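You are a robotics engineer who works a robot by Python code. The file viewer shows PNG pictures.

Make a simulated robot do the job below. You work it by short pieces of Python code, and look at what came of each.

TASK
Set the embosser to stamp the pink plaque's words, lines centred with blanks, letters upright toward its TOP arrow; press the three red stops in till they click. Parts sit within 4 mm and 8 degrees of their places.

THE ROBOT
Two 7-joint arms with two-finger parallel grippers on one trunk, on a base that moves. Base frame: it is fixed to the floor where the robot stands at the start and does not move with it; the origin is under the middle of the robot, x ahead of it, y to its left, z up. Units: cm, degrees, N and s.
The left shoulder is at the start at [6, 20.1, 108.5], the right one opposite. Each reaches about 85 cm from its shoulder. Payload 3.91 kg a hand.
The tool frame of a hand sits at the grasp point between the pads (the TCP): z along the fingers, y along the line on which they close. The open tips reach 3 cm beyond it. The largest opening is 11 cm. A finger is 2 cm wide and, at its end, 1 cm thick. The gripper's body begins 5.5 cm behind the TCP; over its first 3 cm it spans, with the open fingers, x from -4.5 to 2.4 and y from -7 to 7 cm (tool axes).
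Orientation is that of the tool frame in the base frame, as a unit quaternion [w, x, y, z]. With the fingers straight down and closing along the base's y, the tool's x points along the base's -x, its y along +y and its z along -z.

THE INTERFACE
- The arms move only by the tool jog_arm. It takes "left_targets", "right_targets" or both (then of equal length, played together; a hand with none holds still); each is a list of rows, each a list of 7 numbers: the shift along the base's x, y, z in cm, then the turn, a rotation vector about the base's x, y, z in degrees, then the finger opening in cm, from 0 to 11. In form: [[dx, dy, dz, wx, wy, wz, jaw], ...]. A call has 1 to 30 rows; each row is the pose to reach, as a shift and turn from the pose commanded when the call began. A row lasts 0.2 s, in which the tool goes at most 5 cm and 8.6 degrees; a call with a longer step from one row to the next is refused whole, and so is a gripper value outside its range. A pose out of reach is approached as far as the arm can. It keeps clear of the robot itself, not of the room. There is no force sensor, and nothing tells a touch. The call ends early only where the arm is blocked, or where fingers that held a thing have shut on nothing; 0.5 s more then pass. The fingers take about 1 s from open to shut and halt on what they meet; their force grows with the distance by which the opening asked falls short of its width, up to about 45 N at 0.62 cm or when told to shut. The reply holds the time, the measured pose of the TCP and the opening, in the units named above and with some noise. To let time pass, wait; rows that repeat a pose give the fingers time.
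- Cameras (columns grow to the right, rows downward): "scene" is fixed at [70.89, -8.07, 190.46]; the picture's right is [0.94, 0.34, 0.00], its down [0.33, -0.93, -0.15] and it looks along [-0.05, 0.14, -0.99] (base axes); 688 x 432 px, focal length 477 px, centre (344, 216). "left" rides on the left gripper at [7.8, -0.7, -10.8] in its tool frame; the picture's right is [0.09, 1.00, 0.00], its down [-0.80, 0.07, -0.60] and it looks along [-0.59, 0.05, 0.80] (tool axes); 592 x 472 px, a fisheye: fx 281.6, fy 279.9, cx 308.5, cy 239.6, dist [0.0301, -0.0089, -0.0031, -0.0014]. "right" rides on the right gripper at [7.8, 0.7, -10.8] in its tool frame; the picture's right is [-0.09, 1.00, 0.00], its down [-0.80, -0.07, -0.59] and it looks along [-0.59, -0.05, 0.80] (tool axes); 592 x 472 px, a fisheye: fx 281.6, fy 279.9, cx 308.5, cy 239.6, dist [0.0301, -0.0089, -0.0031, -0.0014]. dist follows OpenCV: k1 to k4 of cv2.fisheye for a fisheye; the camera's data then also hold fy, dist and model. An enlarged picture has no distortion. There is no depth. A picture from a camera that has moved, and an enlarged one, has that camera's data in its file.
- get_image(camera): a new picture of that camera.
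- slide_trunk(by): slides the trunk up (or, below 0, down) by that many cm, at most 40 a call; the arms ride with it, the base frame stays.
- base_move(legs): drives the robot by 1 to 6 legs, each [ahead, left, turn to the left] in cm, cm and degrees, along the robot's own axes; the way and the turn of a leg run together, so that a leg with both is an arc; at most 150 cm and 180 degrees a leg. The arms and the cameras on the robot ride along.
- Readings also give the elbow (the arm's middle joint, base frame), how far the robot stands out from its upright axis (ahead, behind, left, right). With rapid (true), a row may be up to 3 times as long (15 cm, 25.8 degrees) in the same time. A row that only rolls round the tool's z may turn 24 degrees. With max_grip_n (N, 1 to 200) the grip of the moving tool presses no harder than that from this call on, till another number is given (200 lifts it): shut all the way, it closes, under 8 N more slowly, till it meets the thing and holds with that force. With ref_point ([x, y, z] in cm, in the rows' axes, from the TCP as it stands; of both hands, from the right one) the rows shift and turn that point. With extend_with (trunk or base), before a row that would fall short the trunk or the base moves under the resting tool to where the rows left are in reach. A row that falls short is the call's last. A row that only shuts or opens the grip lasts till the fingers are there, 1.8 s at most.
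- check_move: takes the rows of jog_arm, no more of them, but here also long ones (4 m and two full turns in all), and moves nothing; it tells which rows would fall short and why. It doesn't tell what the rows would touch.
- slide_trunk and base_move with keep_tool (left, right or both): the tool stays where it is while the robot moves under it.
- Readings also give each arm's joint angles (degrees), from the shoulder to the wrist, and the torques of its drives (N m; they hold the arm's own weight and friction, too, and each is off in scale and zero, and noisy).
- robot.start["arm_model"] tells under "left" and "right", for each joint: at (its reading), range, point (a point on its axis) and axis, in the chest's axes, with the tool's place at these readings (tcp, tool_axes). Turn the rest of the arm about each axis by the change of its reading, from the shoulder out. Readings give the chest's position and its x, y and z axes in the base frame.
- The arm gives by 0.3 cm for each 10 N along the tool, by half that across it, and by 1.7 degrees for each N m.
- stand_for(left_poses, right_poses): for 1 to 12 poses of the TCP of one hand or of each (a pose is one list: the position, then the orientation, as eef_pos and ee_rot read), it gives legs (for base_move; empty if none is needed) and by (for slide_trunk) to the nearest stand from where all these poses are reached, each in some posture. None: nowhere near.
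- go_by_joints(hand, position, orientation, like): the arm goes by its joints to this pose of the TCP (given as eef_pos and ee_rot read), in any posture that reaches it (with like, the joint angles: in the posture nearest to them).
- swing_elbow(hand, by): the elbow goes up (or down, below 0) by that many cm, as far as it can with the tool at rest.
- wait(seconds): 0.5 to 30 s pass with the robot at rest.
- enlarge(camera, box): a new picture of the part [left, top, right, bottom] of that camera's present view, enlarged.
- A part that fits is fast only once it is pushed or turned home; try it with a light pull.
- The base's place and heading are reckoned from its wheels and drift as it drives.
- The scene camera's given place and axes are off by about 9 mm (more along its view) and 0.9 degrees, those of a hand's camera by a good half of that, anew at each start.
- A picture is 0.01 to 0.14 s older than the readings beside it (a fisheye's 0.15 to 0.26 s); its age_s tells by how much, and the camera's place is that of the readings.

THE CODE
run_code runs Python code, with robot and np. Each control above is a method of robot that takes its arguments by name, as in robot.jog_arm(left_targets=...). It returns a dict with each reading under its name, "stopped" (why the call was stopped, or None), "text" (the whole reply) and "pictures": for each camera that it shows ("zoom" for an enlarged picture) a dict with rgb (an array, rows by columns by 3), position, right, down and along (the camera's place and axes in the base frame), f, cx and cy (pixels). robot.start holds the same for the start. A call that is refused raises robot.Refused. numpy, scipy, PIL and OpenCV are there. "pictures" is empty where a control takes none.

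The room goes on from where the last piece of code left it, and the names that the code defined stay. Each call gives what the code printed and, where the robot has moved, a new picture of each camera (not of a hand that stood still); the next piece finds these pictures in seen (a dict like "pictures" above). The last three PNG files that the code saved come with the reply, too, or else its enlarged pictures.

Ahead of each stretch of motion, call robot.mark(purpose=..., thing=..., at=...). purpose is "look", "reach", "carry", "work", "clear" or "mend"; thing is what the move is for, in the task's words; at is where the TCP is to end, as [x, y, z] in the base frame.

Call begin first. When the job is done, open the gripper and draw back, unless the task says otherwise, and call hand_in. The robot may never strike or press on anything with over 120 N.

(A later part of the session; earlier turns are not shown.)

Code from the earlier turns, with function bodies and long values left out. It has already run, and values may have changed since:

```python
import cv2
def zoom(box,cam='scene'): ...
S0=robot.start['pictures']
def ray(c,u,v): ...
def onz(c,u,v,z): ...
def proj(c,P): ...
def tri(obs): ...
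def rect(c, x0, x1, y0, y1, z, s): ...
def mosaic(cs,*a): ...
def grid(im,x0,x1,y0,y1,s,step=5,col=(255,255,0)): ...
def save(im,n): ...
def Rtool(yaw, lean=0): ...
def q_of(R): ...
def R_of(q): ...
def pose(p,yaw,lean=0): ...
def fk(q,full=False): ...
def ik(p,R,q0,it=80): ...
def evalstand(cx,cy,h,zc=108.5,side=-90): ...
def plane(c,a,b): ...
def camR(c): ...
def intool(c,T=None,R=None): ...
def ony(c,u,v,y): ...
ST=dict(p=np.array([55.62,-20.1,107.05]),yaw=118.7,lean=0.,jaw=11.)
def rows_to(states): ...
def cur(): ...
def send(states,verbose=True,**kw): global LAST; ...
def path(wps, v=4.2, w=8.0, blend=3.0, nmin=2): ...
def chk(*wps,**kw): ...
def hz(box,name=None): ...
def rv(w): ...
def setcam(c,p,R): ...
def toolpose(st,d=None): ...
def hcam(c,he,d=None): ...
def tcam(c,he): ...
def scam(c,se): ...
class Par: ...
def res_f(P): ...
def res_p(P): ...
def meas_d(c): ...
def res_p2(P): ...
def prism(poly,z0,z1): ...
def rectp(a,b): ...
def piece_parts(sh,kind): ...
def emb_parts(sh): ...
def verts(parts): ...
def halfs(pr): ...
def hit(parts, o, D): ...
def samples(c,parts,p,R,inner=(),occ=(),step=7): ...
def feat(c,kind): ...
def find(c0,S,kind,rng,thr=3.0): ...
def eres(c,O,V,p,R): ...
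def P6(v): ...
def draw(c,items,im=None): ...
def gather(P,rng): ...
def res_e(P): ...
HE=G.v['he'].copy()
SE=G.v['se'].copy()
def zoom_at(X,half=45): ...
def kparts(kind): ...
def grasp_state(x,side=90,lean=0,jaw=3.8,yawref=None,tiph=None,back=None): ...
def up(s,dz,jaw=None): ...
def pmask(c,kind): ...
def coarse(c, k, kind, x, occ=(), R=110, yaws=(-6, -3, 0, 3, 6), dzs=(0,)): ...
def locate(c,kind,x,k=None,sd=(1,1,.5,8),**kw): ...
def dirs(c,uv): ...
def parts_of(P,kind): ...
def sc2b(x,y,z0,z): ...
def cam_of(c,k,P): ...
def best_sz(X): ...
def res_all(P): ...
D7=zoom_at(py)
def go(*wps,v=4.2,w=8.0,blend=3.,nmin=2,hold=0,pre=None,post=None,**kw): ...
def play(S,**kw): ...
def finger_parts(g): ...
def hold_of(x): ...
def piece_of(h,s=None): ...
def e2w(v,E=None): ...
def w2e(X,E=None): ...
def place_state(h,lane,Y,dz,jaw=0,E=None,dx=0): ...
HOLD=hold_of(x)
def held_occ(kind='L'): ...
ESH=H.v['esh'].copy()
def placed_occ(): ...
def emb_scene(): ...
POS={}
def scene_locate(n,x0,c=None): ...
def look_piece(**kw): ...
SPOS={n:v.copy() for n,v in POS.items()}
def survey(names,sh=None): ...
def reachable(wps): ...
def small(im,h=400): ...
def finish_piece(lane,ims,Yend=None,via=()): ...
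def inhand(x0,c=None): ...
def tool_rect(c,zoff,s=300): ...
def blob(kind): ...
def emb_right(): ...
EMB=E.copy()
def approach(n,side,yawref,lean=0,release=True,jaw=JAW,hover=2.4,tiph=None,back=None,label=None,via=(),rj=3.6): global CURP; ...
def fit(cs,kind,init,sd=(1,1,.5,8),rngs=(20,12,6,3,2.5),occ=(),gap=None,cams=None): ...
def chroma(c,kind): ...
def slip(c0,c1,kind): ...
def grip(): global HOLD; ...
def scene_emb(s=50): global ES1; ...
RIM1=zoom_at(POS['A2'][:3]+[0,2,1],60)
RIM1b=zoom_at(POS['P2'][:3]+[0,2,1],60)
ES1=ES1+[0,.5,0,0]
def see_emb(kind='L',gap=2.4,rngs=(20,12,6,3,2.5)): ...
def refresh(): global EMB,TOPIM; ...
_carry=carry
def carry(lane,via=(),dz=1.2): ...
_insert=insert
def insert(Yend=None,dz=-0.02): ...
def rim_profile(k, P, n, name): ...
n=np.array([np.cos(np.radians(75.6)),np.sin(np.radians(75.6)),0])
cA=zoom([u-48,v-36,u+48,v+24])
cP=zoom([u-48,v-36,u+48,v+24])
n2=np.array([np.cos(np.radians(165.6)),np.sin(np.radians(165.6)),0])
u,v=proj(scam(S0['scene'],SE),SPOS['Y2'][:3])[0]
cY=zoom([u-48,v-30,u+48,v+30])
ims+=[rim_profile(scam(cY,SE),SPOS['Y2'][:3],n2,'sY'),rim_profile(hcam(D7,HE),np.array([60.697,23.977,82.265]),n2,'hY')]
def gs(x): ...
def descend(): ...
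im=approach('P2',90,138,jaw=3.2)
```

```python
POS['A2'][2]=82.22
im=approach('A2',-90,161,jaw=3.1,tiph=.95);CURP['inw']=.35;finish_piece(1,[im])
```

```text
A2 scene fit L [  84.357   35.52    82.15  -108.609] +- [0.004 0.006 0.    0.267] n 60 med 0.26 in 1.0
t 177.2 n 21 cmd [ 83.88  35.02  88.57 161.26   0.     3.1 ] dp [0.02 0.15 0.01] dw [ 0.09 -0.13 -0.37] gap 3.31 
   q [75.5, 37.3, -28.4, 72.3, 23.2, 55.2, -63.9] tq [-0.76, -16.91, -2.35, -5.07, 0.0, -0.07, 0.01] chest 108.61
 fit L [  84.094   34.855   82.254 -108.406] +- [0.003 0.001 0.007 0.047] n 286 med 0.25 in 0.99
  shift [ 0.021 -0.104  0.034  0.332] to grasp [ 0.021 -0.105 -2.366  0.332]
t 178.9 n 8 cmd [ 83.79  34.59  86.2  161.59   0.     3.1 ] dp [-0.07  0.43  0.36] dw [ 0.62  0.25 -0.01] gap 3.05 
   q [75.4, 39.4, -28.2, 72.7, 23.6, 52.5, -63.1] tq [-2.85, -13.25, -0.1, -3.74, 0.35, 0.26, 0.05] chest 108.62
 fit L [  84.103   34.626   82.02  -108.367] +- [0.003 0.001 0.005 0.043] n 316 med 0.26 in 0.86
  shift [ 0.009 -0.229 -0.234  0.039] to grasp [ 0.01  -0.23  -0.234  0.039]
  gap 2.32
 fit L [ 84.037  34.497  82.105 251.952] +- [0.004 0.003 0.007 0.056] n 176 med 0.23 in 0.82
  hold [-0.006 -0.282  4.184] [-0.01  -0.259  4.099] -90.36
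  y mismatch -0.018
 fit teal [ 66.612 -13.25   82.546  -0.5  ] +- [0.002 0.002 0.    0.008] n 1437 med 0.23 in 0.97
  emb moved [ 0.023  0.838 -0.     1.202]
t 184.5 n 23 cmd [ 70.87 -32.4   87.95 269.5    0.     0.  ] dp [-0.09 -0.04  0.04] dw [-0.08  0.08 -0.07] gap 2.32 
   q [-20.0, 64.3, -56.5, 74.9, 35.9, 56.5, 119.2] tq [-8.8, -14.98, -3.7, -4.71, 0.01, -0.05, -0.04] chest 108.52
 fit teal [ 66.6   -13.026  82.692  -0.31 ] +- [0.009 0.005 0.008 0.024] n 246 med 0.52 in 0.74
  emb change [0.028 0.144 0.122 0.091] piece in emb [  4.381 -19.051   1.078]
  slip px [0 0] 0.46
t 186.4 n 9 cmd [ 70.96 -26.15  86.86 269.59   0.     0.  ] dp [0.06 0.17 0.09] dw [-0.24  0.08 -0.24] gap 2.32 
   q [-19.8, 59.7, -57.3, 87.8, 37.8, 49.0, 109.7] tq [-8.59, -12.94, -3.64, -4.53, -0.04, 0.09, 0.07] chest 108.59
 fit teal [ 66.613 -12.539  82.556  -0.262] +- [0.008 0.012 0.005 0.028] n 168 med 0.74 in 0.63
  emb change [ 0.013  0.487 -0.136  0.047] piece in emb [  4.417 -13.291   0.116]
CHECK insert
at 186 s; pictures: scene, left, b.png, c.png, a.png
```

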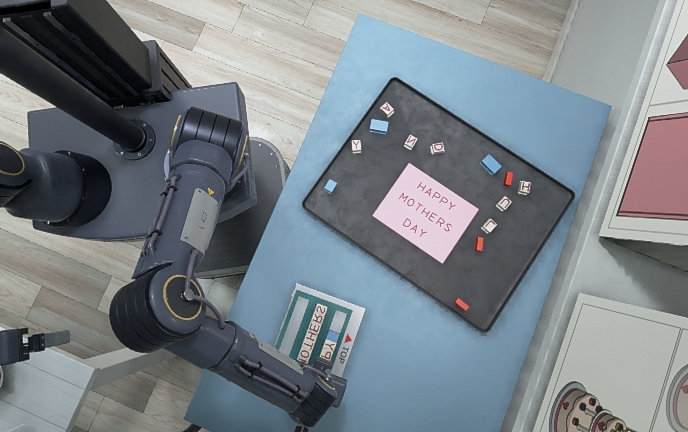

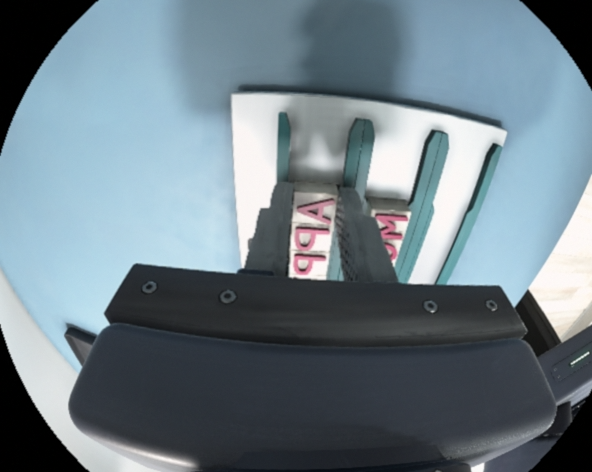

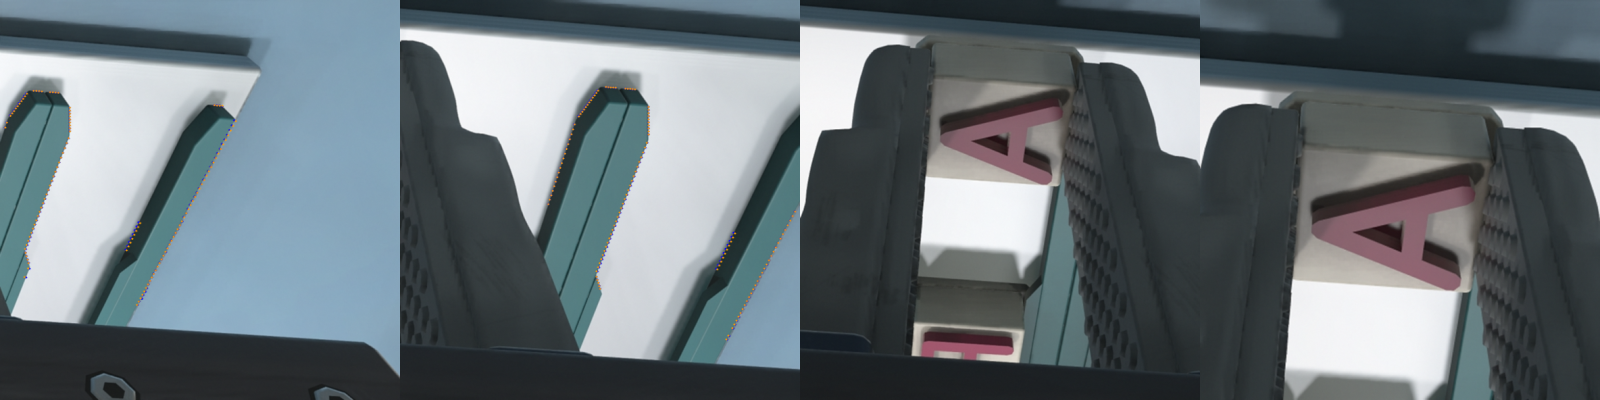

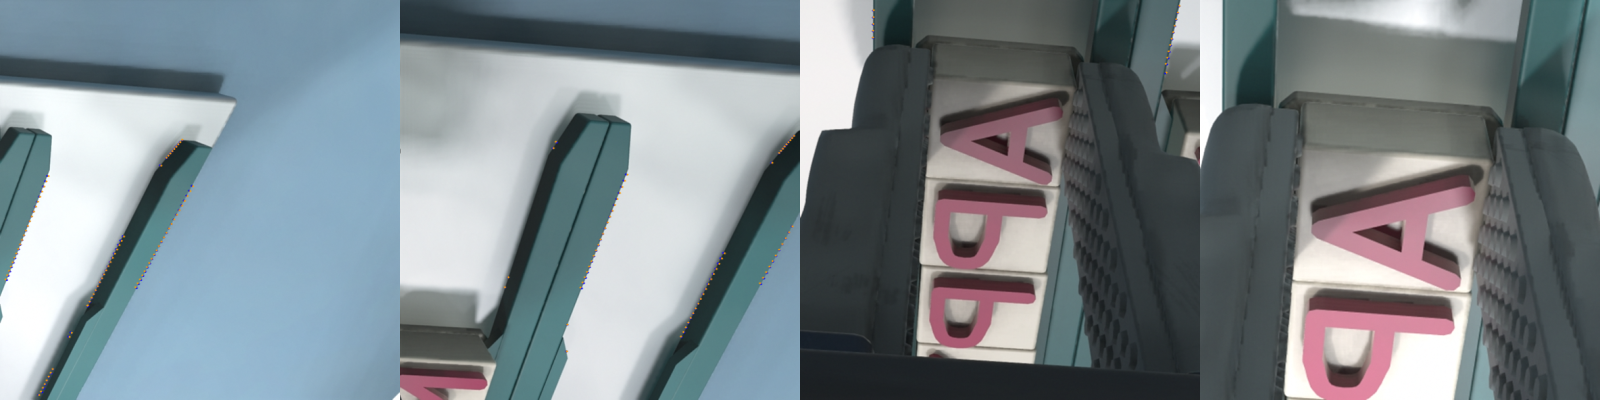

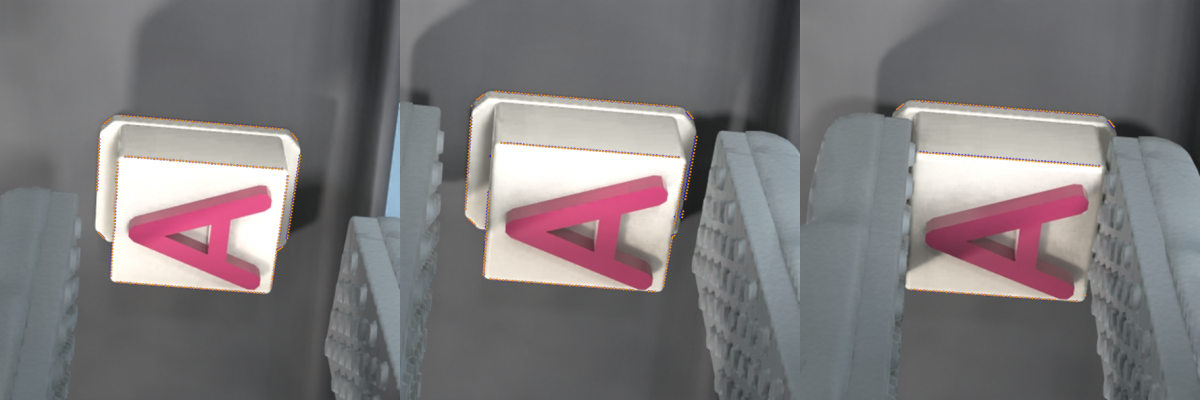

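```python
old=ES1.copy();ES1=ES1+[-.1,.7,0,.8];scene_emb();im=scene_emb();print(ES1-old);save(im,'a.png')
for n in ['H1','b1a','b2b','Y2','A1','D','b2a','st1','st2','st3','N','U','L']:
    print(n,end='');x,_=scene_locate(n,SPOS[n]);print('     moved',x-SPOS[n]);POS[n]=POS[n]+x-SPOS[n];SPOS[n]=x
EMB=np.r_[ES1[:2]+[-.04,.2],82.57,ES1[3]+.1];E,im,q=see_emb();save(small(im),'b.png')
```

```text
fit teal [ 66.44  -12.559  82.546   0.603] +- [0.002 0.002 0.    0.015] n 810 med 0.24 in 1.0
  emb moved [-0.149  1.529 -0.     2.305]
 fit teal [ 66.44  -12.559  82.546   0.603] +- [0.002 0.002 0.    0.015] n 810 med 0.24 in 1.0
  emb moved [-0.149  1.529 -0.     2.305]
[-0.172  0.691 -0.     1.103]
H1 fit L [100.266  28.449  82.15   98.437] +- [0.004 0.005 0.    0.281] n 81 med 0.46 in 0.94
     moved [-0.035 -0.144  0.     0.122]
b1a fit b1 [58.582 13.232 82.15  80.386] +- [0.004 0.004 0.    0.246] n 113 med 0.32 in 0.84
     moved [-0.018 -0.166  0.     0.12 ]
b2b fit b2 [91.429 30.932 82.15  64.008] +- [0.003 0.003 0.    0.133] n 131 med 0.24 in 1.0
     moved [-0.033 -0.163  0.     0.138]
Y2 fit L [ 60.792  24.255  82.15  115.479] +- [0.004 0.005 0.    0.233] n 111 med 0.49 in 0.94
     moved [-0.034 -0.181 -0.    -0.068]
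A1 fit L [ 64.44   35.09   82.15  -26.264] +- [0.004 0.004 0.    0.267] n 95 med 0.26 in 0.96
     moved [-0.033 -0.176  0.     0.159]
D fit L [  78.729   30.337   82.15  -149.436] +- [0.005 0.004 0.    0.263] n 80 med 0.24 in 0.88
     moved [-0.033 -0.159  0.     0.062]
b2a fit b2 [64.1   30.598 82.15  99.795] +- [0.004 0.004 0.    0.156] n 101 med 0.24 in 0.82
     moved [-0.036 -0.18  -0.     0.103]
st1 fit stop [96.14  28.927 82.15  96.796] +- [0.005 0.006 0.    0.293] n 62 med 0.31 in 0.61
     moved [-0.039 -0.153  0.    -0.026]
st2 fit stop [ 94.578  12.383  82.15  102.112] +- [0.004 0.006 0.    0.279] n 78 med 0.78 in 0.65
     moved [-0.018 -0.139  0.    -0.125]
st3 fit stop [ 95.082  -1.62   82.15  -18.724] +- [0.008 0.004 0.    0.236] n 77 med 0.51 in 0.88
     moved [ 0.01  -0.15  -0.     0.143]
N fit L [72.333 29.597 82.15  80.341] +- [0.003 0.006 0.    0.215] n 103 med 0.34 in 0.91
     moved [-0.03  -0.18   0.    -0.217]
U fit L [97.053 23.293 82.15  68.438] +- [0.004 0.005 0.    0.231] n 102 med 0.38 in 0.99
     moved [-0.029 -0.157  0.    -0.106]
L fit L [95.487 17.216 82.15  67.311] +- [0.003 0.004 0.    0.215] n 113 med 0.25 in 0.9
     moved [-0.018 -0.145  0.     0.086]
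 fit teal [ 66.316 -12.154  82.608   0.886] +- [0.006 0.002 0.004 0.019] n 291 med 0.32 in 0.81
  emb change [-0.084  0.205  0.038  0.183] piece in emb [  4.441 -13.766   0.064]
at 186 s; pictures: a.png, b.png
```

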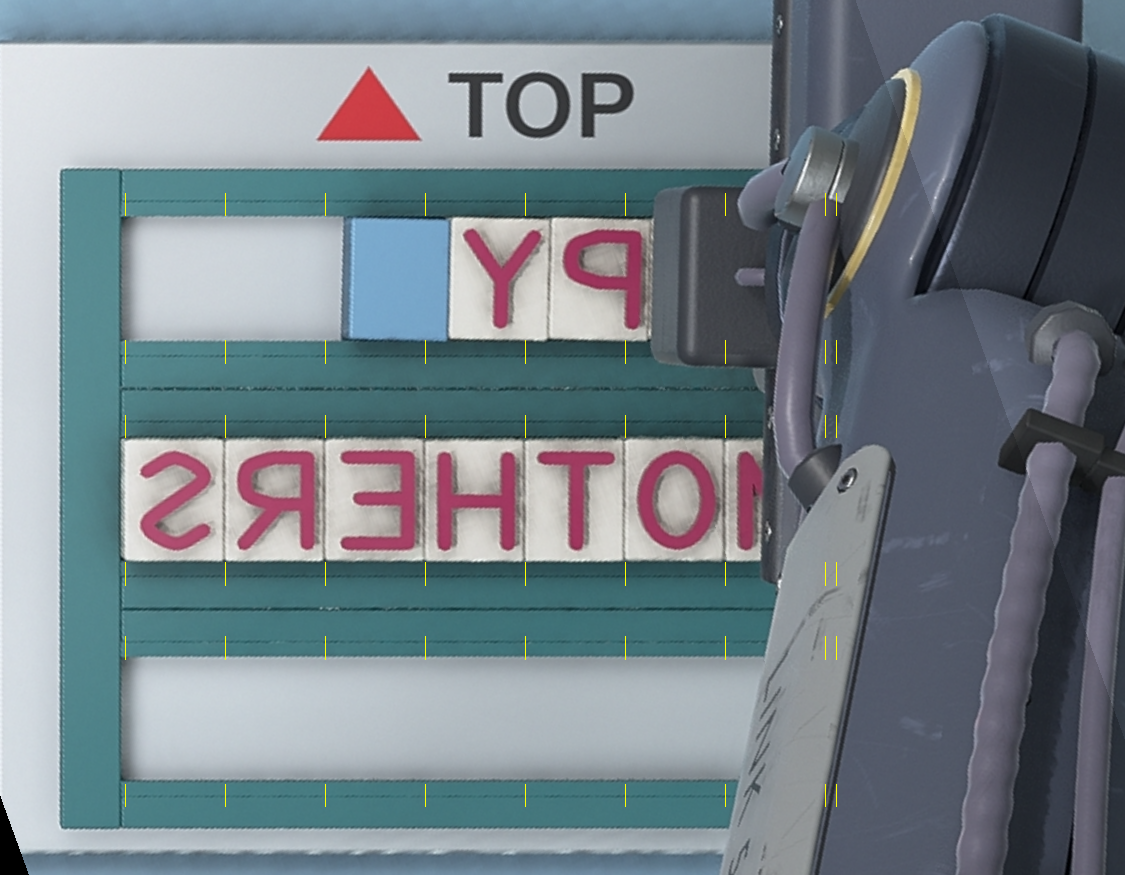

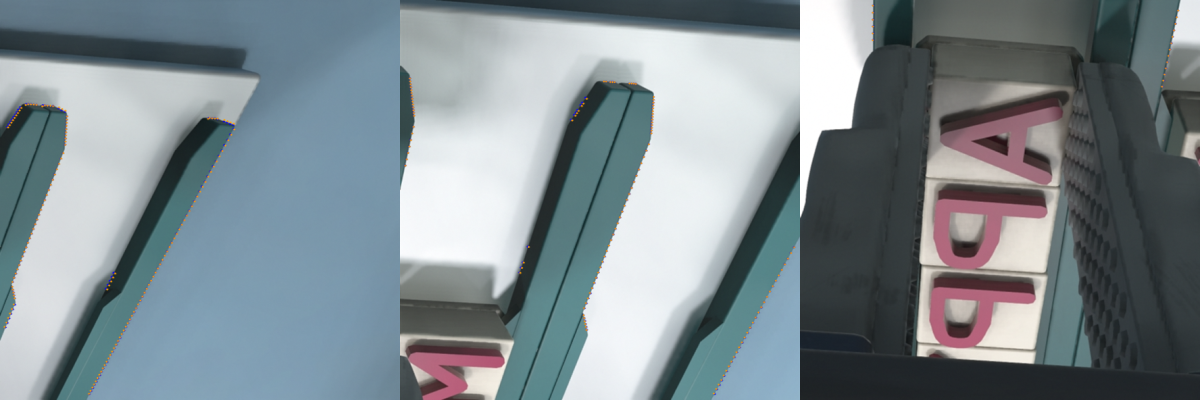

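```python
POS['H1'][2]=82.3
im=approach('H1',90,188,lean=7,tiph=1.03,back=.27);finish_piece(1,[im])
```

```text
H1 scene fit L [100.264  28.447  82.15   98.484] +- [0.004 0.005 0.    0.268] n 82 med 0.26 in 0.94
t 191.9 n 21 cmd [ 99.65  27.8   88.71 188.54   7.     3.6 ] dp [-0.19  0.13  0.  ] dw [-0.19 -0.03  0.19] gap 3.6 
   q [68.8, 53.6, -31.7, 38.2, 26.8, 65.8, -18.6] tq [-2.51, -19.67, -1.79, -6.23, 0.04, -0.14, 0.02] chest 108.52
 fit L [99.912 27.921 82.348 98.271] +- [0.004 0.002 0.008 0.054] n 267 med 0.48 in 0.85
  shift [ 0.166  0.102  0.048 -0.265] to grasp [ 0.166  0.103 -2.352 -0.265]
t 193.2 n 6 cmd [ 99.82  27.91  86.36 188.27   7.     3.6 ] dp [-0.08  0.05  0.14] dw [-0.06  0.22 -0.  ] gap 3.6 
   q [69.7, 56.4, -31.0, 36.6, 27.1, 64.6, -18.9] tq [-2.33, -19.98, -1.81, -6.21, 0.06, -0.12, 0.01] chest 108.52
 fit L [99.862 27.963 82.197 98.546] +- [0.004 0.001 0.006 0.056] n 268 med 0.53 in 0.71
  shift [-0.05   0.041 -0.151  0.275] to grasp [-0.049  0.041 -0.151  0.275]
  gap 2.3
 fit L [99.998 27.929 81.962 98.159] +- [0.012 0.002 0.02  0.055] n 145 med 0.17 in 0.94
  hold [0.006 0.053 4.159] [0.005 0.182 4.393] 90.11
  y mismatch -0.02
 fit teal [ 66.44  -12.559  82.546   0.615] +- [0.002 0.002 0.    0.008] n 1446 med 0.23 in 0.96
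  emb moved [-0.15   1.529 -0.     2.317]
t 199.9 n 22 cmd [ 71.08 -31.29  87.93  90.61   7.     0.  ] dp [0.   0.06 0.04] dw [-0.06 -0.2   0.13] gap 2.3 
   q [1.9, 47.4, -15.6, 82.7, -5.6, 41.1, -36.7] tq [-8.2, -14.81, 1.19, -5.57, 0.07, -0.03, 0.03] chest 108.47
 fit teal [ 66.486 -12.473  82.701   0.533] +- [0.005 0.005 0.004 0.019] n 514 med 0.25 in 0.96
  emb change [ 0.086  0.005  0.131 -0.182] piece in emb [  4.412 -18.89    1.069]
  slip px [0 0] 0.9
t 201.7 n 9 cmd [ 71.05 -25.2   86.84  90.43   7.     0.  ] dp [-0.02 -0.    0.13] dw [0.11 0.11 0.05] gap 2.3 
   q [5.6, 42.3, -16.7, 93.4, -5.0, 34.6, -42.7] tq [-6.73, -13.86, 0.87, -4.92, 0.0, -0.11, 0.02] chest 108.52
 fit teal [ 66.308 -12.322  82.664   1.213] +- [0.003 0.029 0.003 0.02 ] n 379 med 0.24 in 0.98
  emb change [-0.178  0.151 -0.037  0.68 ] piece in emb [  4.461 -13.007   0.017]
INSERTED
at 202 s; pictures: scene, left, b.png, c.png, a.png
```

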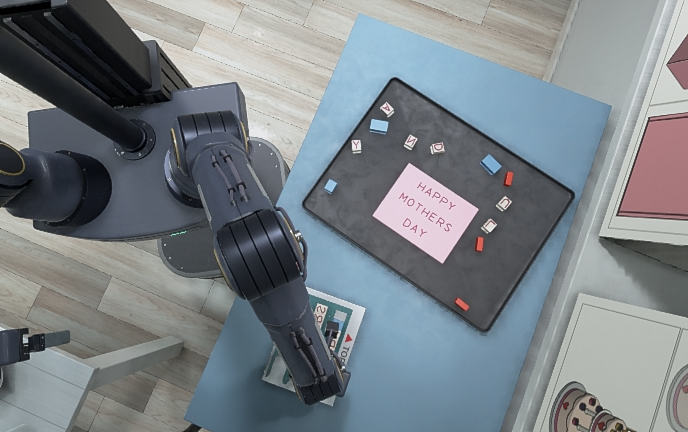

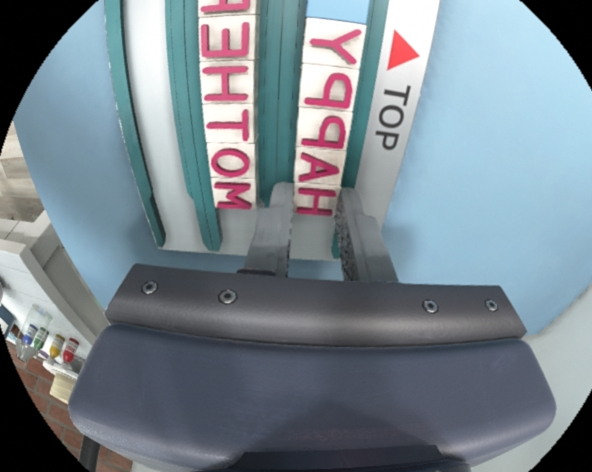

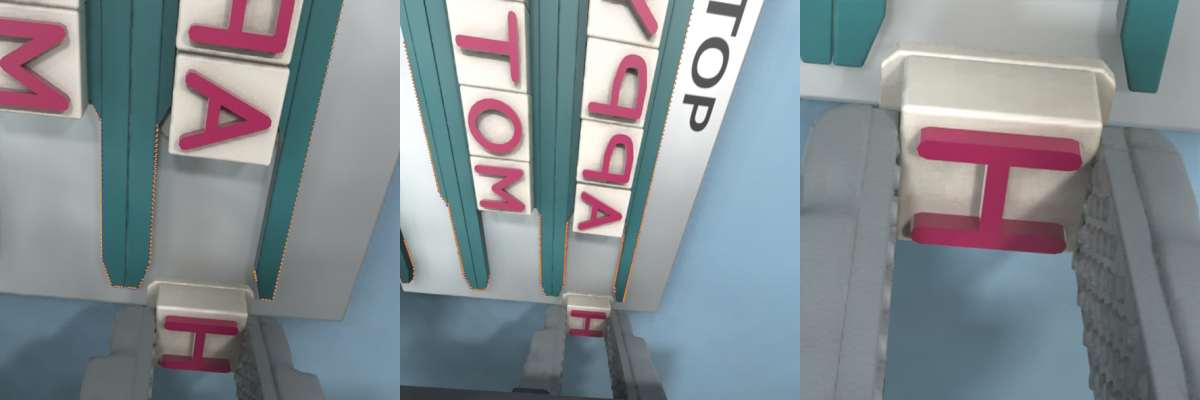

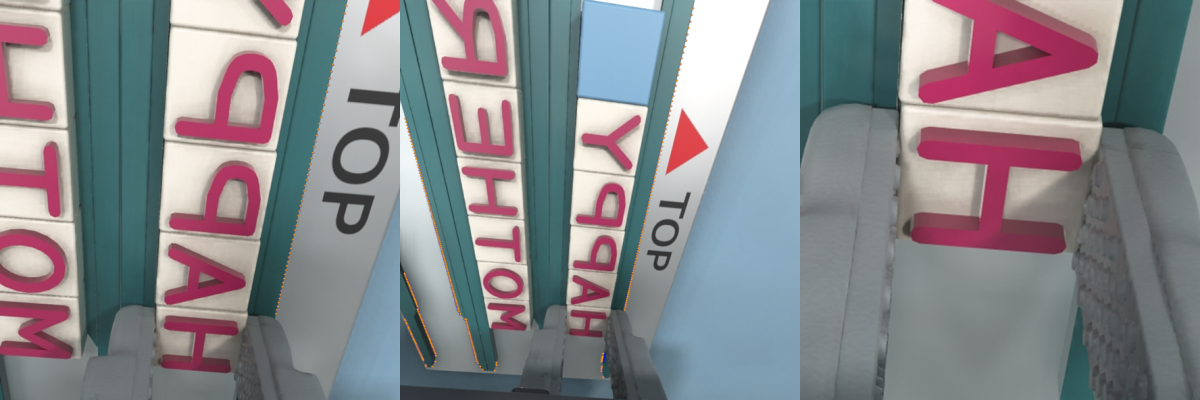

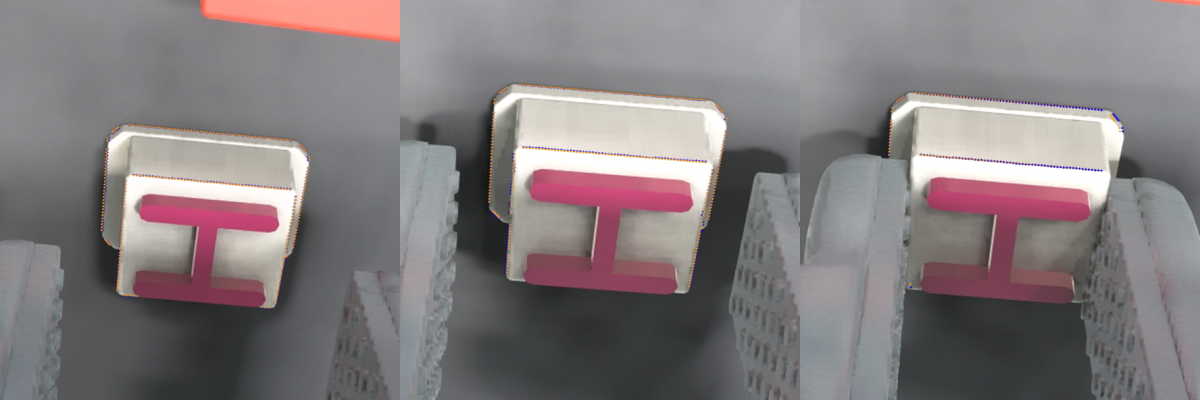

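```python
g=grasp_state(POS['b1a'],90,0,3.6,170);reachable([up(cur(),4.5),up(g,5.2),g])
im=approach('b1a',90,170);finish_piece(1,[im],Yend=-12.85)
```

```text
b1a scene fit b1 [58.583 13.232 82.15  80.451] +- [0.004 0.004 0.    0.249] n 115 med 0.44 in 0.85
t 206.0 n 16 cmd [ 58.81  12.82  88.55 170.39   0.     3.6 ] dp [ 0.    0.01 -0.1 ] dw [-0.22  0.13 -0.26] gap 3.63 
   q [16.9, 8.2, -59.7, 143.0, 9.8, 13.7, -32.8] tq [-1.2, -3.82, -0.03, -1.16, 0.0, -0.08, 0.07] chest 108.46
 fit b1 [58.634 12.827 82.249 80.233] +- [0.003 0.001 0.007 0.048] n 287 med 0.29 in 0.95
  shift [ 0.022 -0.03  -0.001 -0.153] to grasp [ 0.022 -0.031 -2.401 -0.153]
t 207.2 n 6 cmd [ 58.83  12.79  86.15 170.23   0.     3.6 ] dp [-0.02  0.15 -0.04] dw [-0.22  0.13 -0.1 ] gap 3.63 
   q [39.5, 13.3, -37.7, 143.0, 24.8, 7.8, -47.7] tq [-1.89, -7.2, -0.5, -0.41, -0.04, 0.04, 0.06] chest 108.46
 fit b1 [58.682 12.869 82.271 80.148] +- [0.003 0.001 0.006 0.043] n 320 med 0.36 in 0.77
  shift [ 0.048  0.042  0.022 -0.085] to grasp [ 0.048  0.042  0.022 -0.085]
  gap 2.33
 fit b1 [58.639 12.828 82.251 80.184] +- [0.003 0.002 0.006 0.05 ] n 195 med 0.25 in 0.96
  hold [ 0.006 -0.16   3.878] [-0.002 -0.196  3.898] 90.05
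  y mismatch -0.046
 fit teal [ 66.468 -12.511  82.546   1.051] +- [0.002 0.002 0.    0.008] n 1440 med 0.24 in 0.97
  emb moved [-0.122  1.577 -0.     2.754]
t 212.2 n 17 cmd [ 71.26 -31.44  87.65  91.05   0.     0.  ] dp [0.   0.03 0.  ] dw [-0.    0.16 -0.24] gap 2.33 
   q [-2.1, 52.0, -21.2, 76.2, -4.0, 49.9, -36.1] tq [-8.65, -15.21, 0.41, -5.67, 0.02, 0.03, 0.08] chest 108.44
 fit teal [ 66.247 -12.445  82.545   1.329] +- [0.004 0.005 0.004 0.017] n 579 med 0.23 in 0.94
  emb change [-0.181 -0.014 -0.025  0.177] piece in emb [  4.561 -18.903   1.225]
  slip px [0 0] 0.55
t 214.3 n 10 cmd [ 70.99 -25.39  86.4   91.23   0.     0.  ] dp [ 0.01 -0.03  0.16] dw [-0.08  0.08 -0.26] gap 2.33 
   q [0.6, 46.1, -21.8, 88.7, -5.5, 41.8, -39.1] tq [-5.1, -11.88, -0.71, -2.57, -0.17, 0.31, 0.01] chest 108.45
 fit teal [ 66.229 -12.426  82.459   1.325] +- [0.003 0.024 0.003 0.018] n 378 med 0.25 in 0.97
  emb change [-0.018  0.02  -0.086 -0.004] piece in emb [  4.456 -12.87    0.066]
INSERTED
at 214 s; pictures: scene, left, b.png, c.png, a.png
```

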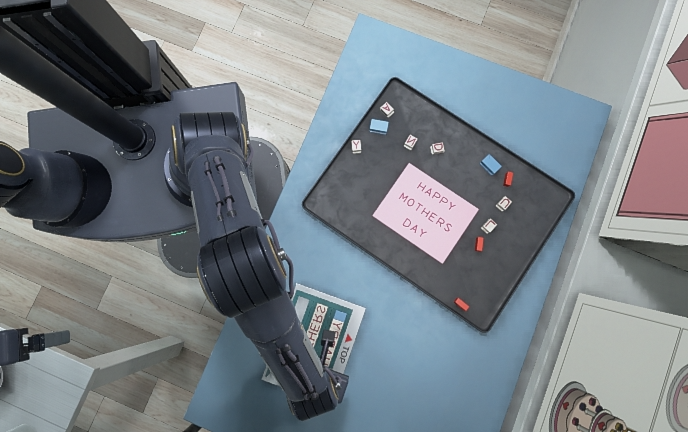

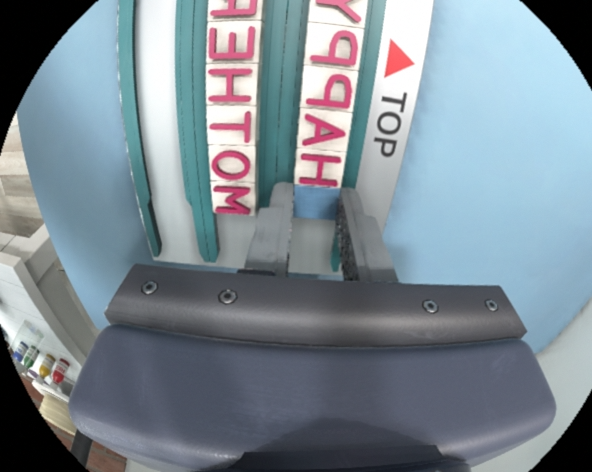

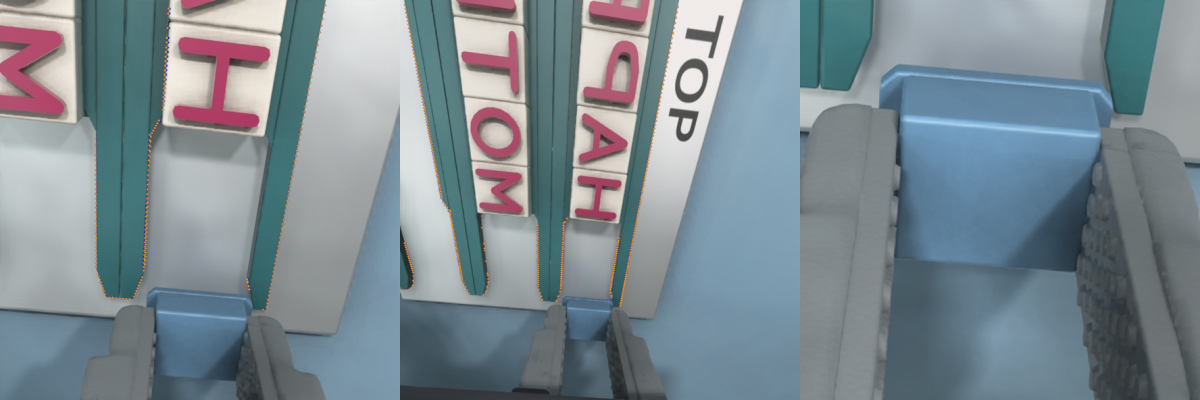

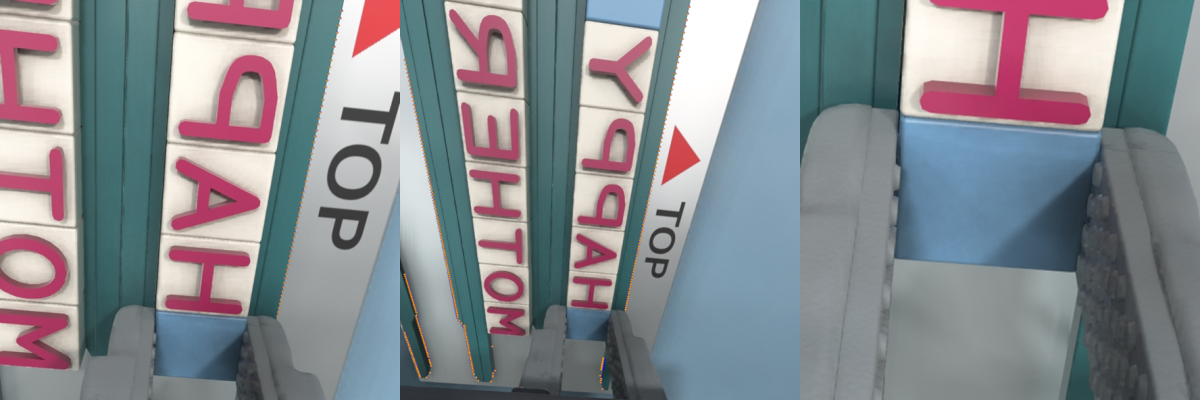

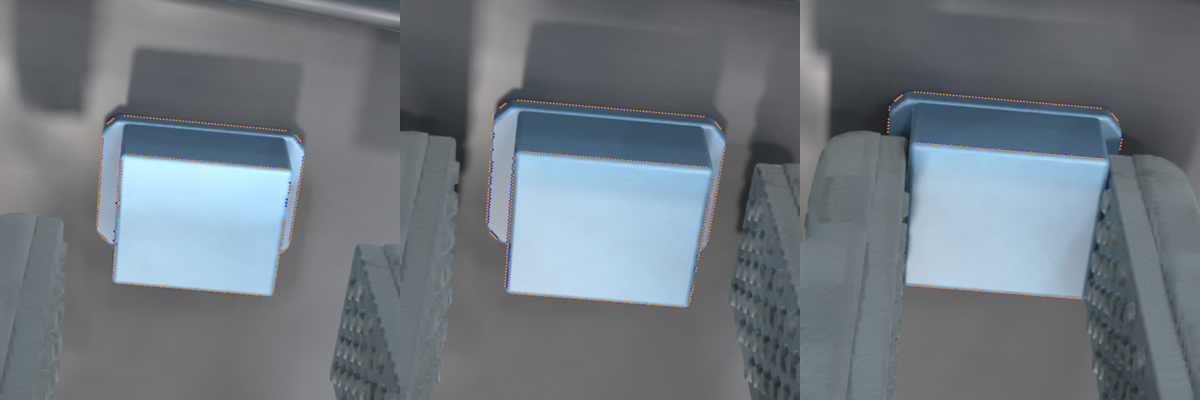

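```python
POS['b2b'][2]=82.23
im=approach('b2b',90,154,back=0.0,label='wide blank');finish_piece(3,[im]);save(TOPIM,'b.png')
```

```text
b2b scene fit b2 [91.427 30.936 82.15  63.869] +- [0.003 0.003 0.    0.135] n 131 med 0.25 in 1.0
t 219.4 n 20 cmd [ 91.13  30.4   88.53 154.08   0.     3.6 ] dp [ 0.02  0.07 -0.07] dw [ 0.14  0.09 -0.21] gap 3.62 
   q [69.4, 44.3, -30.2, 57.9, 22.5, 62.3, -60.2] tq [-2.17, -18.2, -2.23, -5.67, -0.03, -0.1, -0.01] chest 108.44
 fit b2 [91.098 30.337 82.167 64.273] +- [0.003 0.001 0.006 0.037] n 322 med 0.27 in 0.89
  shift [-0.037 -0.065 -0.063  0.189] to grasp [-0.037 -0.065 -2.463  0.189]
t 220.7 n 6 cmd [ 91.1   30.34  86.07 154.27   0.     3.6 ] dp [-0.08 -0.01  0.18] dw [0.14 0.09 0.07] gap 3.62 
   q [70.0, 46.7, -29.5, 57.8, 23.1, 60.1, -60.0] tq [-1.74, -18.4, -2.29, -5.49, -0.01, -0.03, 0.01] chest 108.44
 fit b2 [91.144 30.244 82.145 63.953] +- [0.002 0.001 0.006 0.031] n 377 med 0.34 in 0.79
  shift [ 0.046 -0.092 -0.022 -0.32 ] to grasp [ 0.046 -0.092 -0.022 -0.32 ]
  gap 2.3
 fit b2 [91.206 30.311 82.077 64.776] +- [0.003 0.001 0.006 0.045] n 189 med 0.38 in 0.92
  hold [0.006 0.081 3.922] [-0.023  0.108  3.99 ] 89.5
  y mismatch -0.006
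 fit teal [ 66.456 -12.495  82.546   0.967] +- [0.002 0.002 0.    0.008] n 1462 med 0.23 in 0.96
  emb moved [-0.134  1.593 -0.     2.67 ]
t 226.6 n 23 cmd [ 62.35 -32.32  87.69  90.97   0.     0.  ] dp [-0.03  0.14  0.18] dw [0.16 0.33 0.01] gap 2.29 
   q [-12.1, 49.5, -20.9, 88.2, -5.9, 43.8, -25.2] tq [-8.35, -14.03, 0.53, -4.75, 0.0, -0.01, 0.04] chest 108.59
 fit teal [ 66.425 -12.505  82.455   1.095] +- [0.004 0.005 0.004 0.015] n 874 med 0.25 in 0.91
  emb change [ 0.009 -0.09  -0.115  0.029] piece in emb [ -4.456 -19.808   1.315]
  slip px [ 0 -1] 0.67
t 229.1 n 11 cmd [ 62.22 -24.31  86.36  91.     0.     0.  ] dp [-0.14  0.04  0.09] dw [ 0.16  0.   -0.02] gap 2.29 
   q [-11.0, 43.0, -24.8, 104.2, -6.1, 33.1, -30.0] tq [-5.5, -11.36, 0.08, -2.83, -0.07, 0.08, -0.03] chest 108.61
 fit teal [ 66.421 -12.64   82.516   1.051] +- [0.002 0.011 0.006 0.017] n 626 med 0.25 in 0.87
  emb change [-0.004 -0.135  0.06  -0.044] piece in emb [ -4.423 -11.668  -0.08 ]
INSERTED
at 229 s; pictures: scene, left, c.png, a.png, b.png
```

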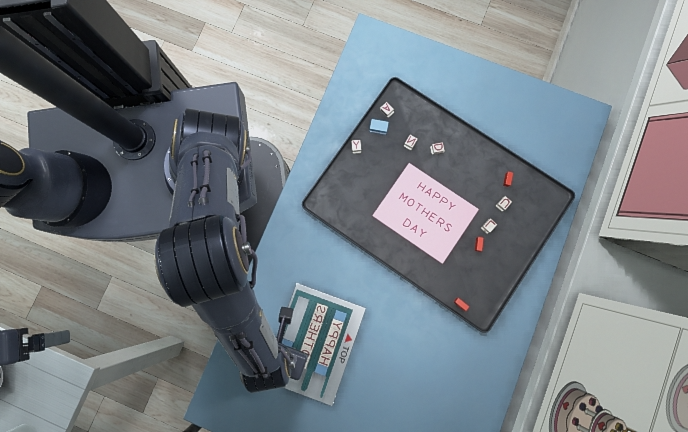

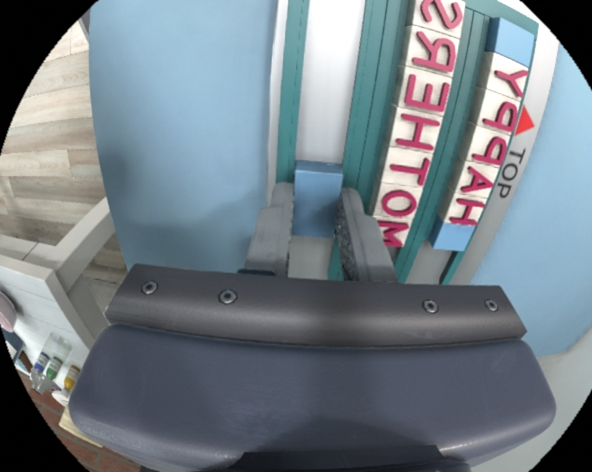

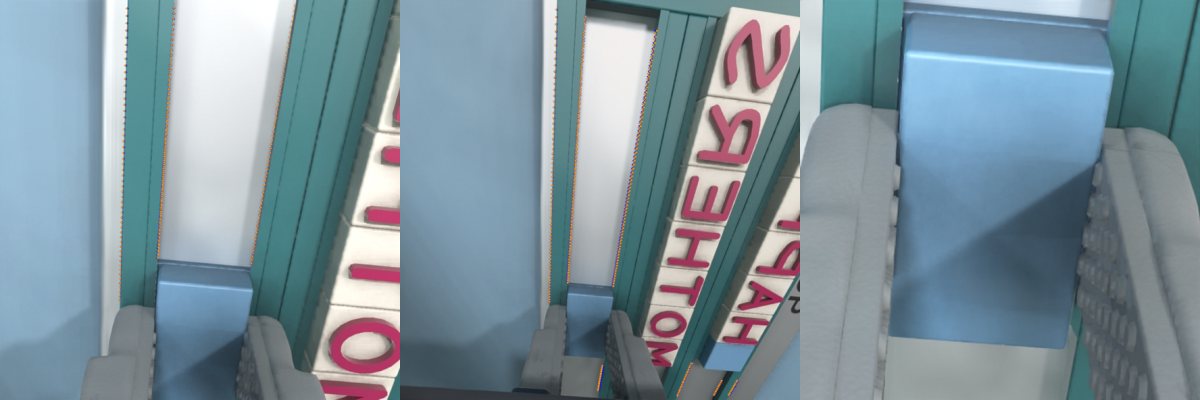

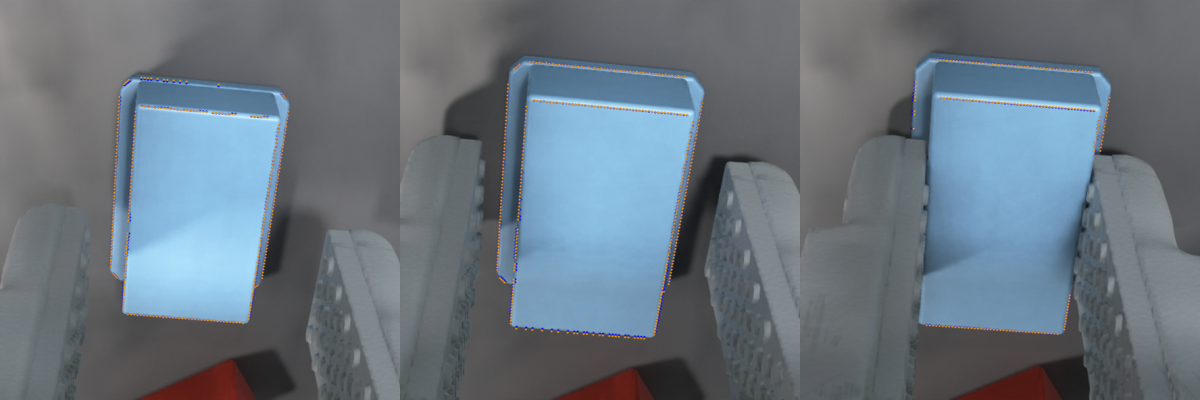

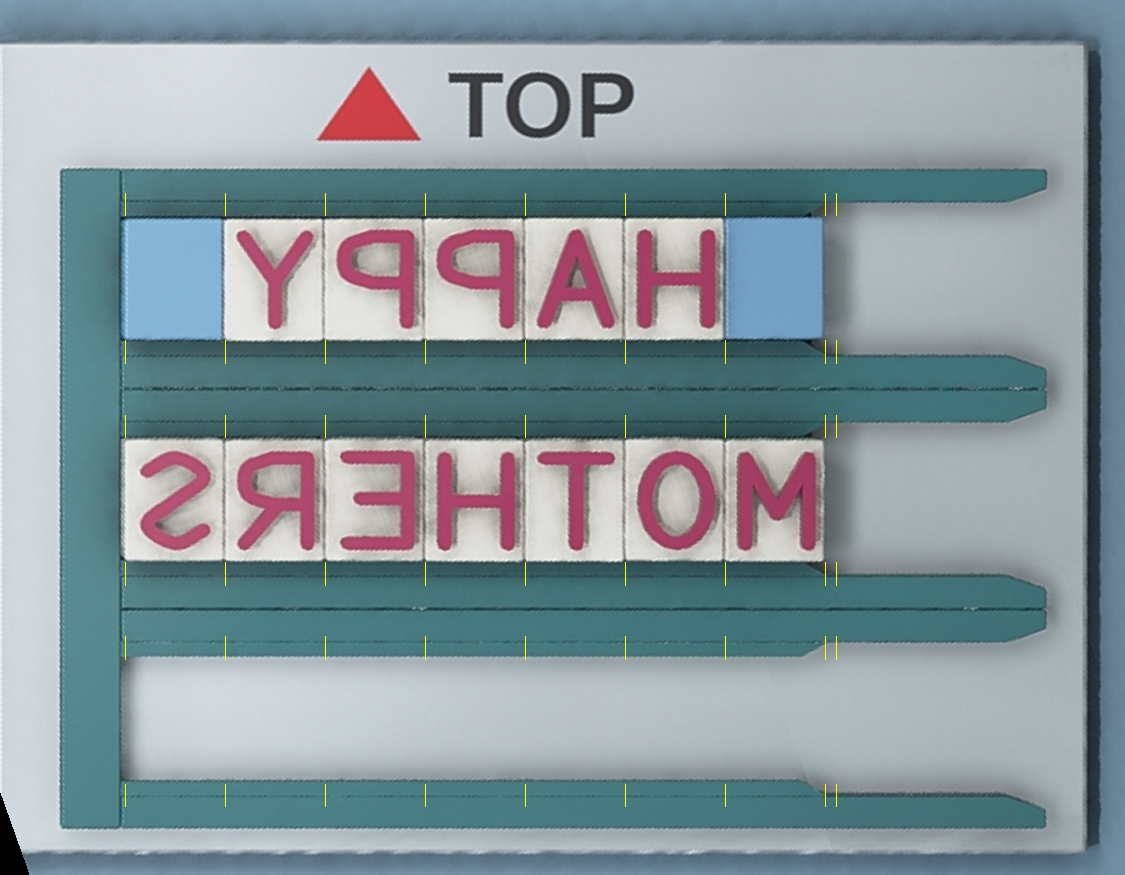

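```python
im=approach('Y2',90,205,jaw=3.1,back=.4);CURP['inw']=-.25;save(survey(['b2a']),'d.png');finish_piece(3,[im])
```

```text
Y2 scene fit L [ 60.791  24.254  82.15  115.465] +- [0.004 0.005 0.    0.232] n 110 med 0.47 in 0.89
t 234.6 n 20 cmd [ 61.1   23.91  88.55 205.48   0.     3.1 ] dp [ 0.03  0.11 -0.09] dw [-0.14  0.09 -0.05] gap 3.01 
   q [-28.9, -16.0, -119.6, 130.3, -31.2, 24.3, 19.2] tq [1.15, 5.89, 1.16, -2.14, -0.01, -0.05, 0.06] chest 108.54
 fit L [ 60.848  23.754  82.283 116.126] +- [0.002 0.002 0.007 0.049] n 300 med 0.49 in 0.97
  shift [0.106 0.016 0.033 0.647] to grasp [ 0.104  0.02  -2.367  0.647]
b2a fit b2 [64.271 30.176 82.283 99.73 ] +- [0.007 0.005 0.003 0.248] n 39 med 0.06 in 0.92
   rejected
t 236.3 n 8 cmd [ 61.32  23.71  86.18 206.13   0.     3.1 ] dp [-0.05  0.09 -0.01] dw [-0.14  0.09 -0.11] gap 3.01 
   q [-40.1, -19.8, -130.0, 130.1, -40.5, 21.1, 29.1] tq [1.12, 7.63, 1.18, -1.95, -0.01, -0.05, 0.03] chest 108.54
 fit L [ 60.851  23.785  82.246 116.123] +- [0.002 0.002 0.006 0.045] n 255 med 0.25 in 0.86
  shift [ 0.003  0.031 -0.037 -0.003] to grasp [ 0.003  0.031 -0.037 -0.003]
  gap 2.33
 fit L [ 60.931  23.512  82.31  115.81 ] +- [0.002 0.002 0.006 0.047] n 214 med 0.24 in 0.86
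  hold [ 0.006 -0.384  3.937] [ 0.006 -0.432  3.872] 90.32
  y mismatch -0.017
 fit teal [ 66.441 -12.477  82.546   0.825] +- [0.002 0.002 0.    0.01 ] n 1001 med 0.22 in 0.95
  emb moved [-0.148  1.611 -0.     2.528]
Traceback (most recent call last):
  File "code38", line 37, in finish_piece
    ok,im=carry(lane,via);save(small(im),'b.png')
          ~~~~~^^^^^^^^^^
  File "code55", line 14, in carry
    refresh();return _carry(lane,via,dz)
                     ~~~~~~^^^^^^^^^^^^^
  File "code49", line 28, in carry
    hv=place_state(HOLD,lane,-18.9-ex,dz);wps=[up(cur(),4.5),*via,up(hv,3.2),hv];reachable(wps)
                                                                                 ~~~~~~~~~^^^^^
  File "code38", line 16, in reachable
    if 'every row is in reach' not in t: raise RuntimeError(t)
                                         ^^^^^^^^^^^^^^^^^^^^^
RuntimeError: left hand would fall short: row 16, 17, 18, 19 (row 16: joint 1 at its end (1 is at the shoulder); short by 0.5 cm and 1.0 degrees; another posture of the arm reaches the last pose; with extend_with the robot looks for a place from which the rows are in reach)
at 238 s; pictures: scene, left, d.png, a.png
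```

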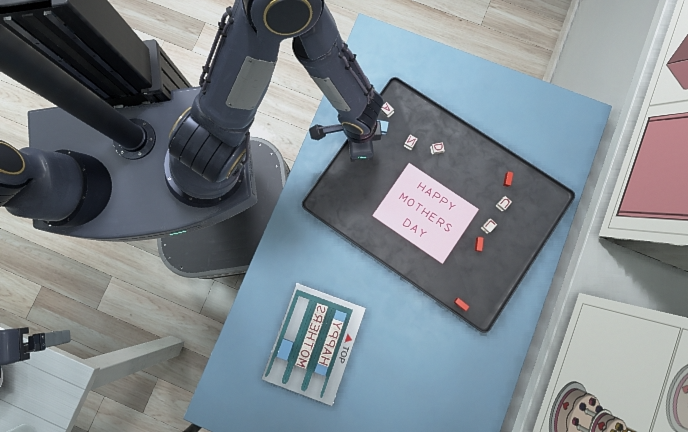

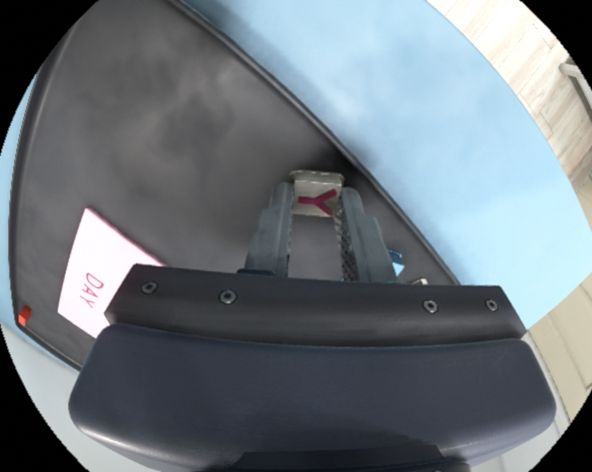

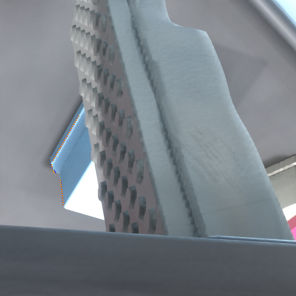

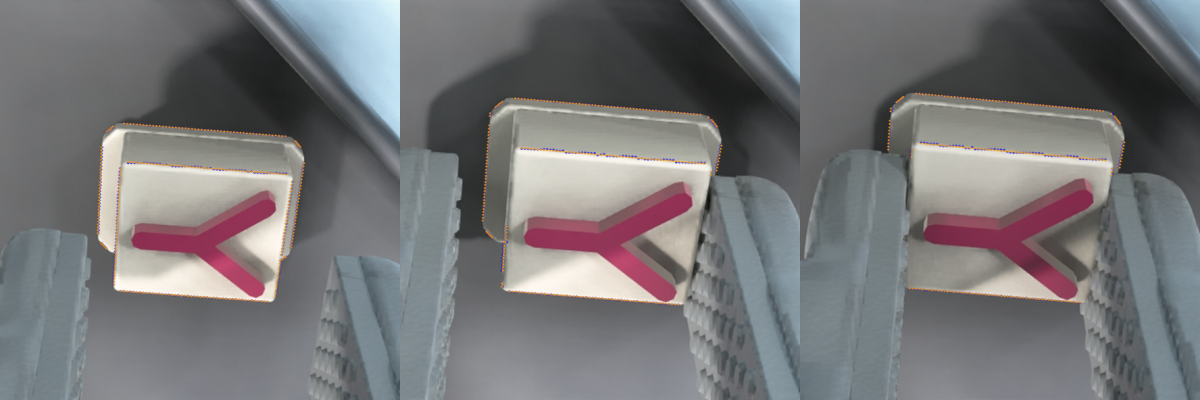

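```python
hv=place_state(HOLD,3,-18.9,1.2);s=cur()
for lift,via in [(4.5,[[61,5,93,165,0,0]]),(6,[[61,5,96,165,0,0]]),(6,[[61,5,100,165,0,0]]),(4.5,[[59,5,91,165,0,0]]),(6,[[59,5,95,165,0,0]]),(6,[[64,5,96,165,0,0]]),(4.5,[[66,5,91,165,0,0]]),(6,[[68,5,100,165,0,0]]),(6,[[61,-5,97,150,0,0]]),(6,[[61,-5,97,190,0,0]]),(6,[[61,5,97,110,0,0]])]:
    try: reachable([up(s,lift),*via,up(hv,3.2),hv]);print(lift,via,'OK')
    except RuntimeError as e: print(lift,via,str(e)[:110])
```

```text
4.5 [[61, 5, 93, 165, 0, 0]] OK
6 [[61, 5, 96, 165, 0, 0]] OK
6 [[61, 5, 100, 165, 0, 0]] OK
4.5 [[59, 5, 91, 165, 0, 0]] OK
6 [[59, 5, 95, 165, 0, 0]] OK
6 [[64, 5, 96, 165, 0, 0]] OK
4.5 [[66, 5, 91, 165, 0, 0]] left hand would fall short: row 17, 18, 19 (row 17: joint 1 at its end (1 is at the shoulder); short by 4.1 cm
6 [[68, 5, 100, 165, 0, 0]] OK
6 [[61, -5, 97, 150, 0, 0]] OK
6 [[61, -5, 97, 190, 0, 0]] OK
6 [[61, 5, 97, 110, 0, 0]] OK
at 238 s; pictures: scene
```

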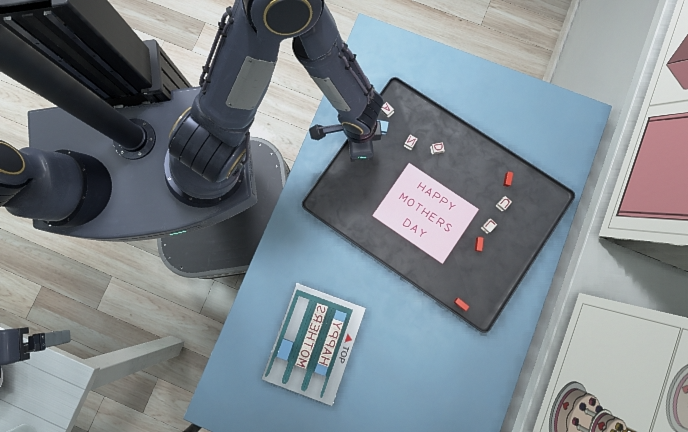

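```python
ok,im=carry(3,via=[[61,3,95.5,162,0,0]]);save(small(im),'b.png');print(ok)
if ok:
    ok,im=insert();save(small(im),'c.png');print(ok)
```

```text
fit teal [ 66.441 -12.478  82.546   0.825] +- [0.002 0.002 0.    0.01 ] n 999 med 0.23 in 0.96
  emb moved [-0.148  1.61  -0.     2.528]
t 242.6 n 21 cmd [ 62.28 -31.77  87.71  90.83   0.     0.  ] dp [-0.05  0.06  0.17] dw [ 0.08 -0.08  0.07] gap 2.33 
   q [-3.7, 47.1, -8.0, 89.5, -20.6, 44.8, -14.7] tq [-7.38, -14.24, 1.9, -4.34, 0.02, 0.0, -0.04] chest 108.44
 fit teal [ 66.471 -12.402  82.437   0.774] +- [0.006 0.005 0.005 0.023] n 529 med 0.25 in 0.98
  emb change [ 0.069 -0.004 -0.133 -0.151] piece in emb [ -4.457 -18.906   1.333]
  slip px [0 0] 0.91
True
t 244.7 n 9 cmd [ 62.22 -25.66  86.35  90.67   0.     0.  ] dp [-0.04  0.01  0.23] dw [ 0.08 -0.24  0.3 ] gap 2.33 
   q [-1.1, 42.0, -10.1, 101.8, -22.8, 36.4, -15.7] tq [-5.09, -10.69, 0.47, -1.71, -0.04, 0.31, 0.03] chest 108.44
 fit teal [ 66.477 -12.41   82.4     0.653] +- [0.004 0.04  0.008 0.027] n 227 med 0.0 in 0.95
  emb change [ 0.007 -0.008 -0.037 -0.121] piece in emb [ -4.418 -12.801   0.017]
True
at 245 s; pictures: scene, left, b.png, c.png
```

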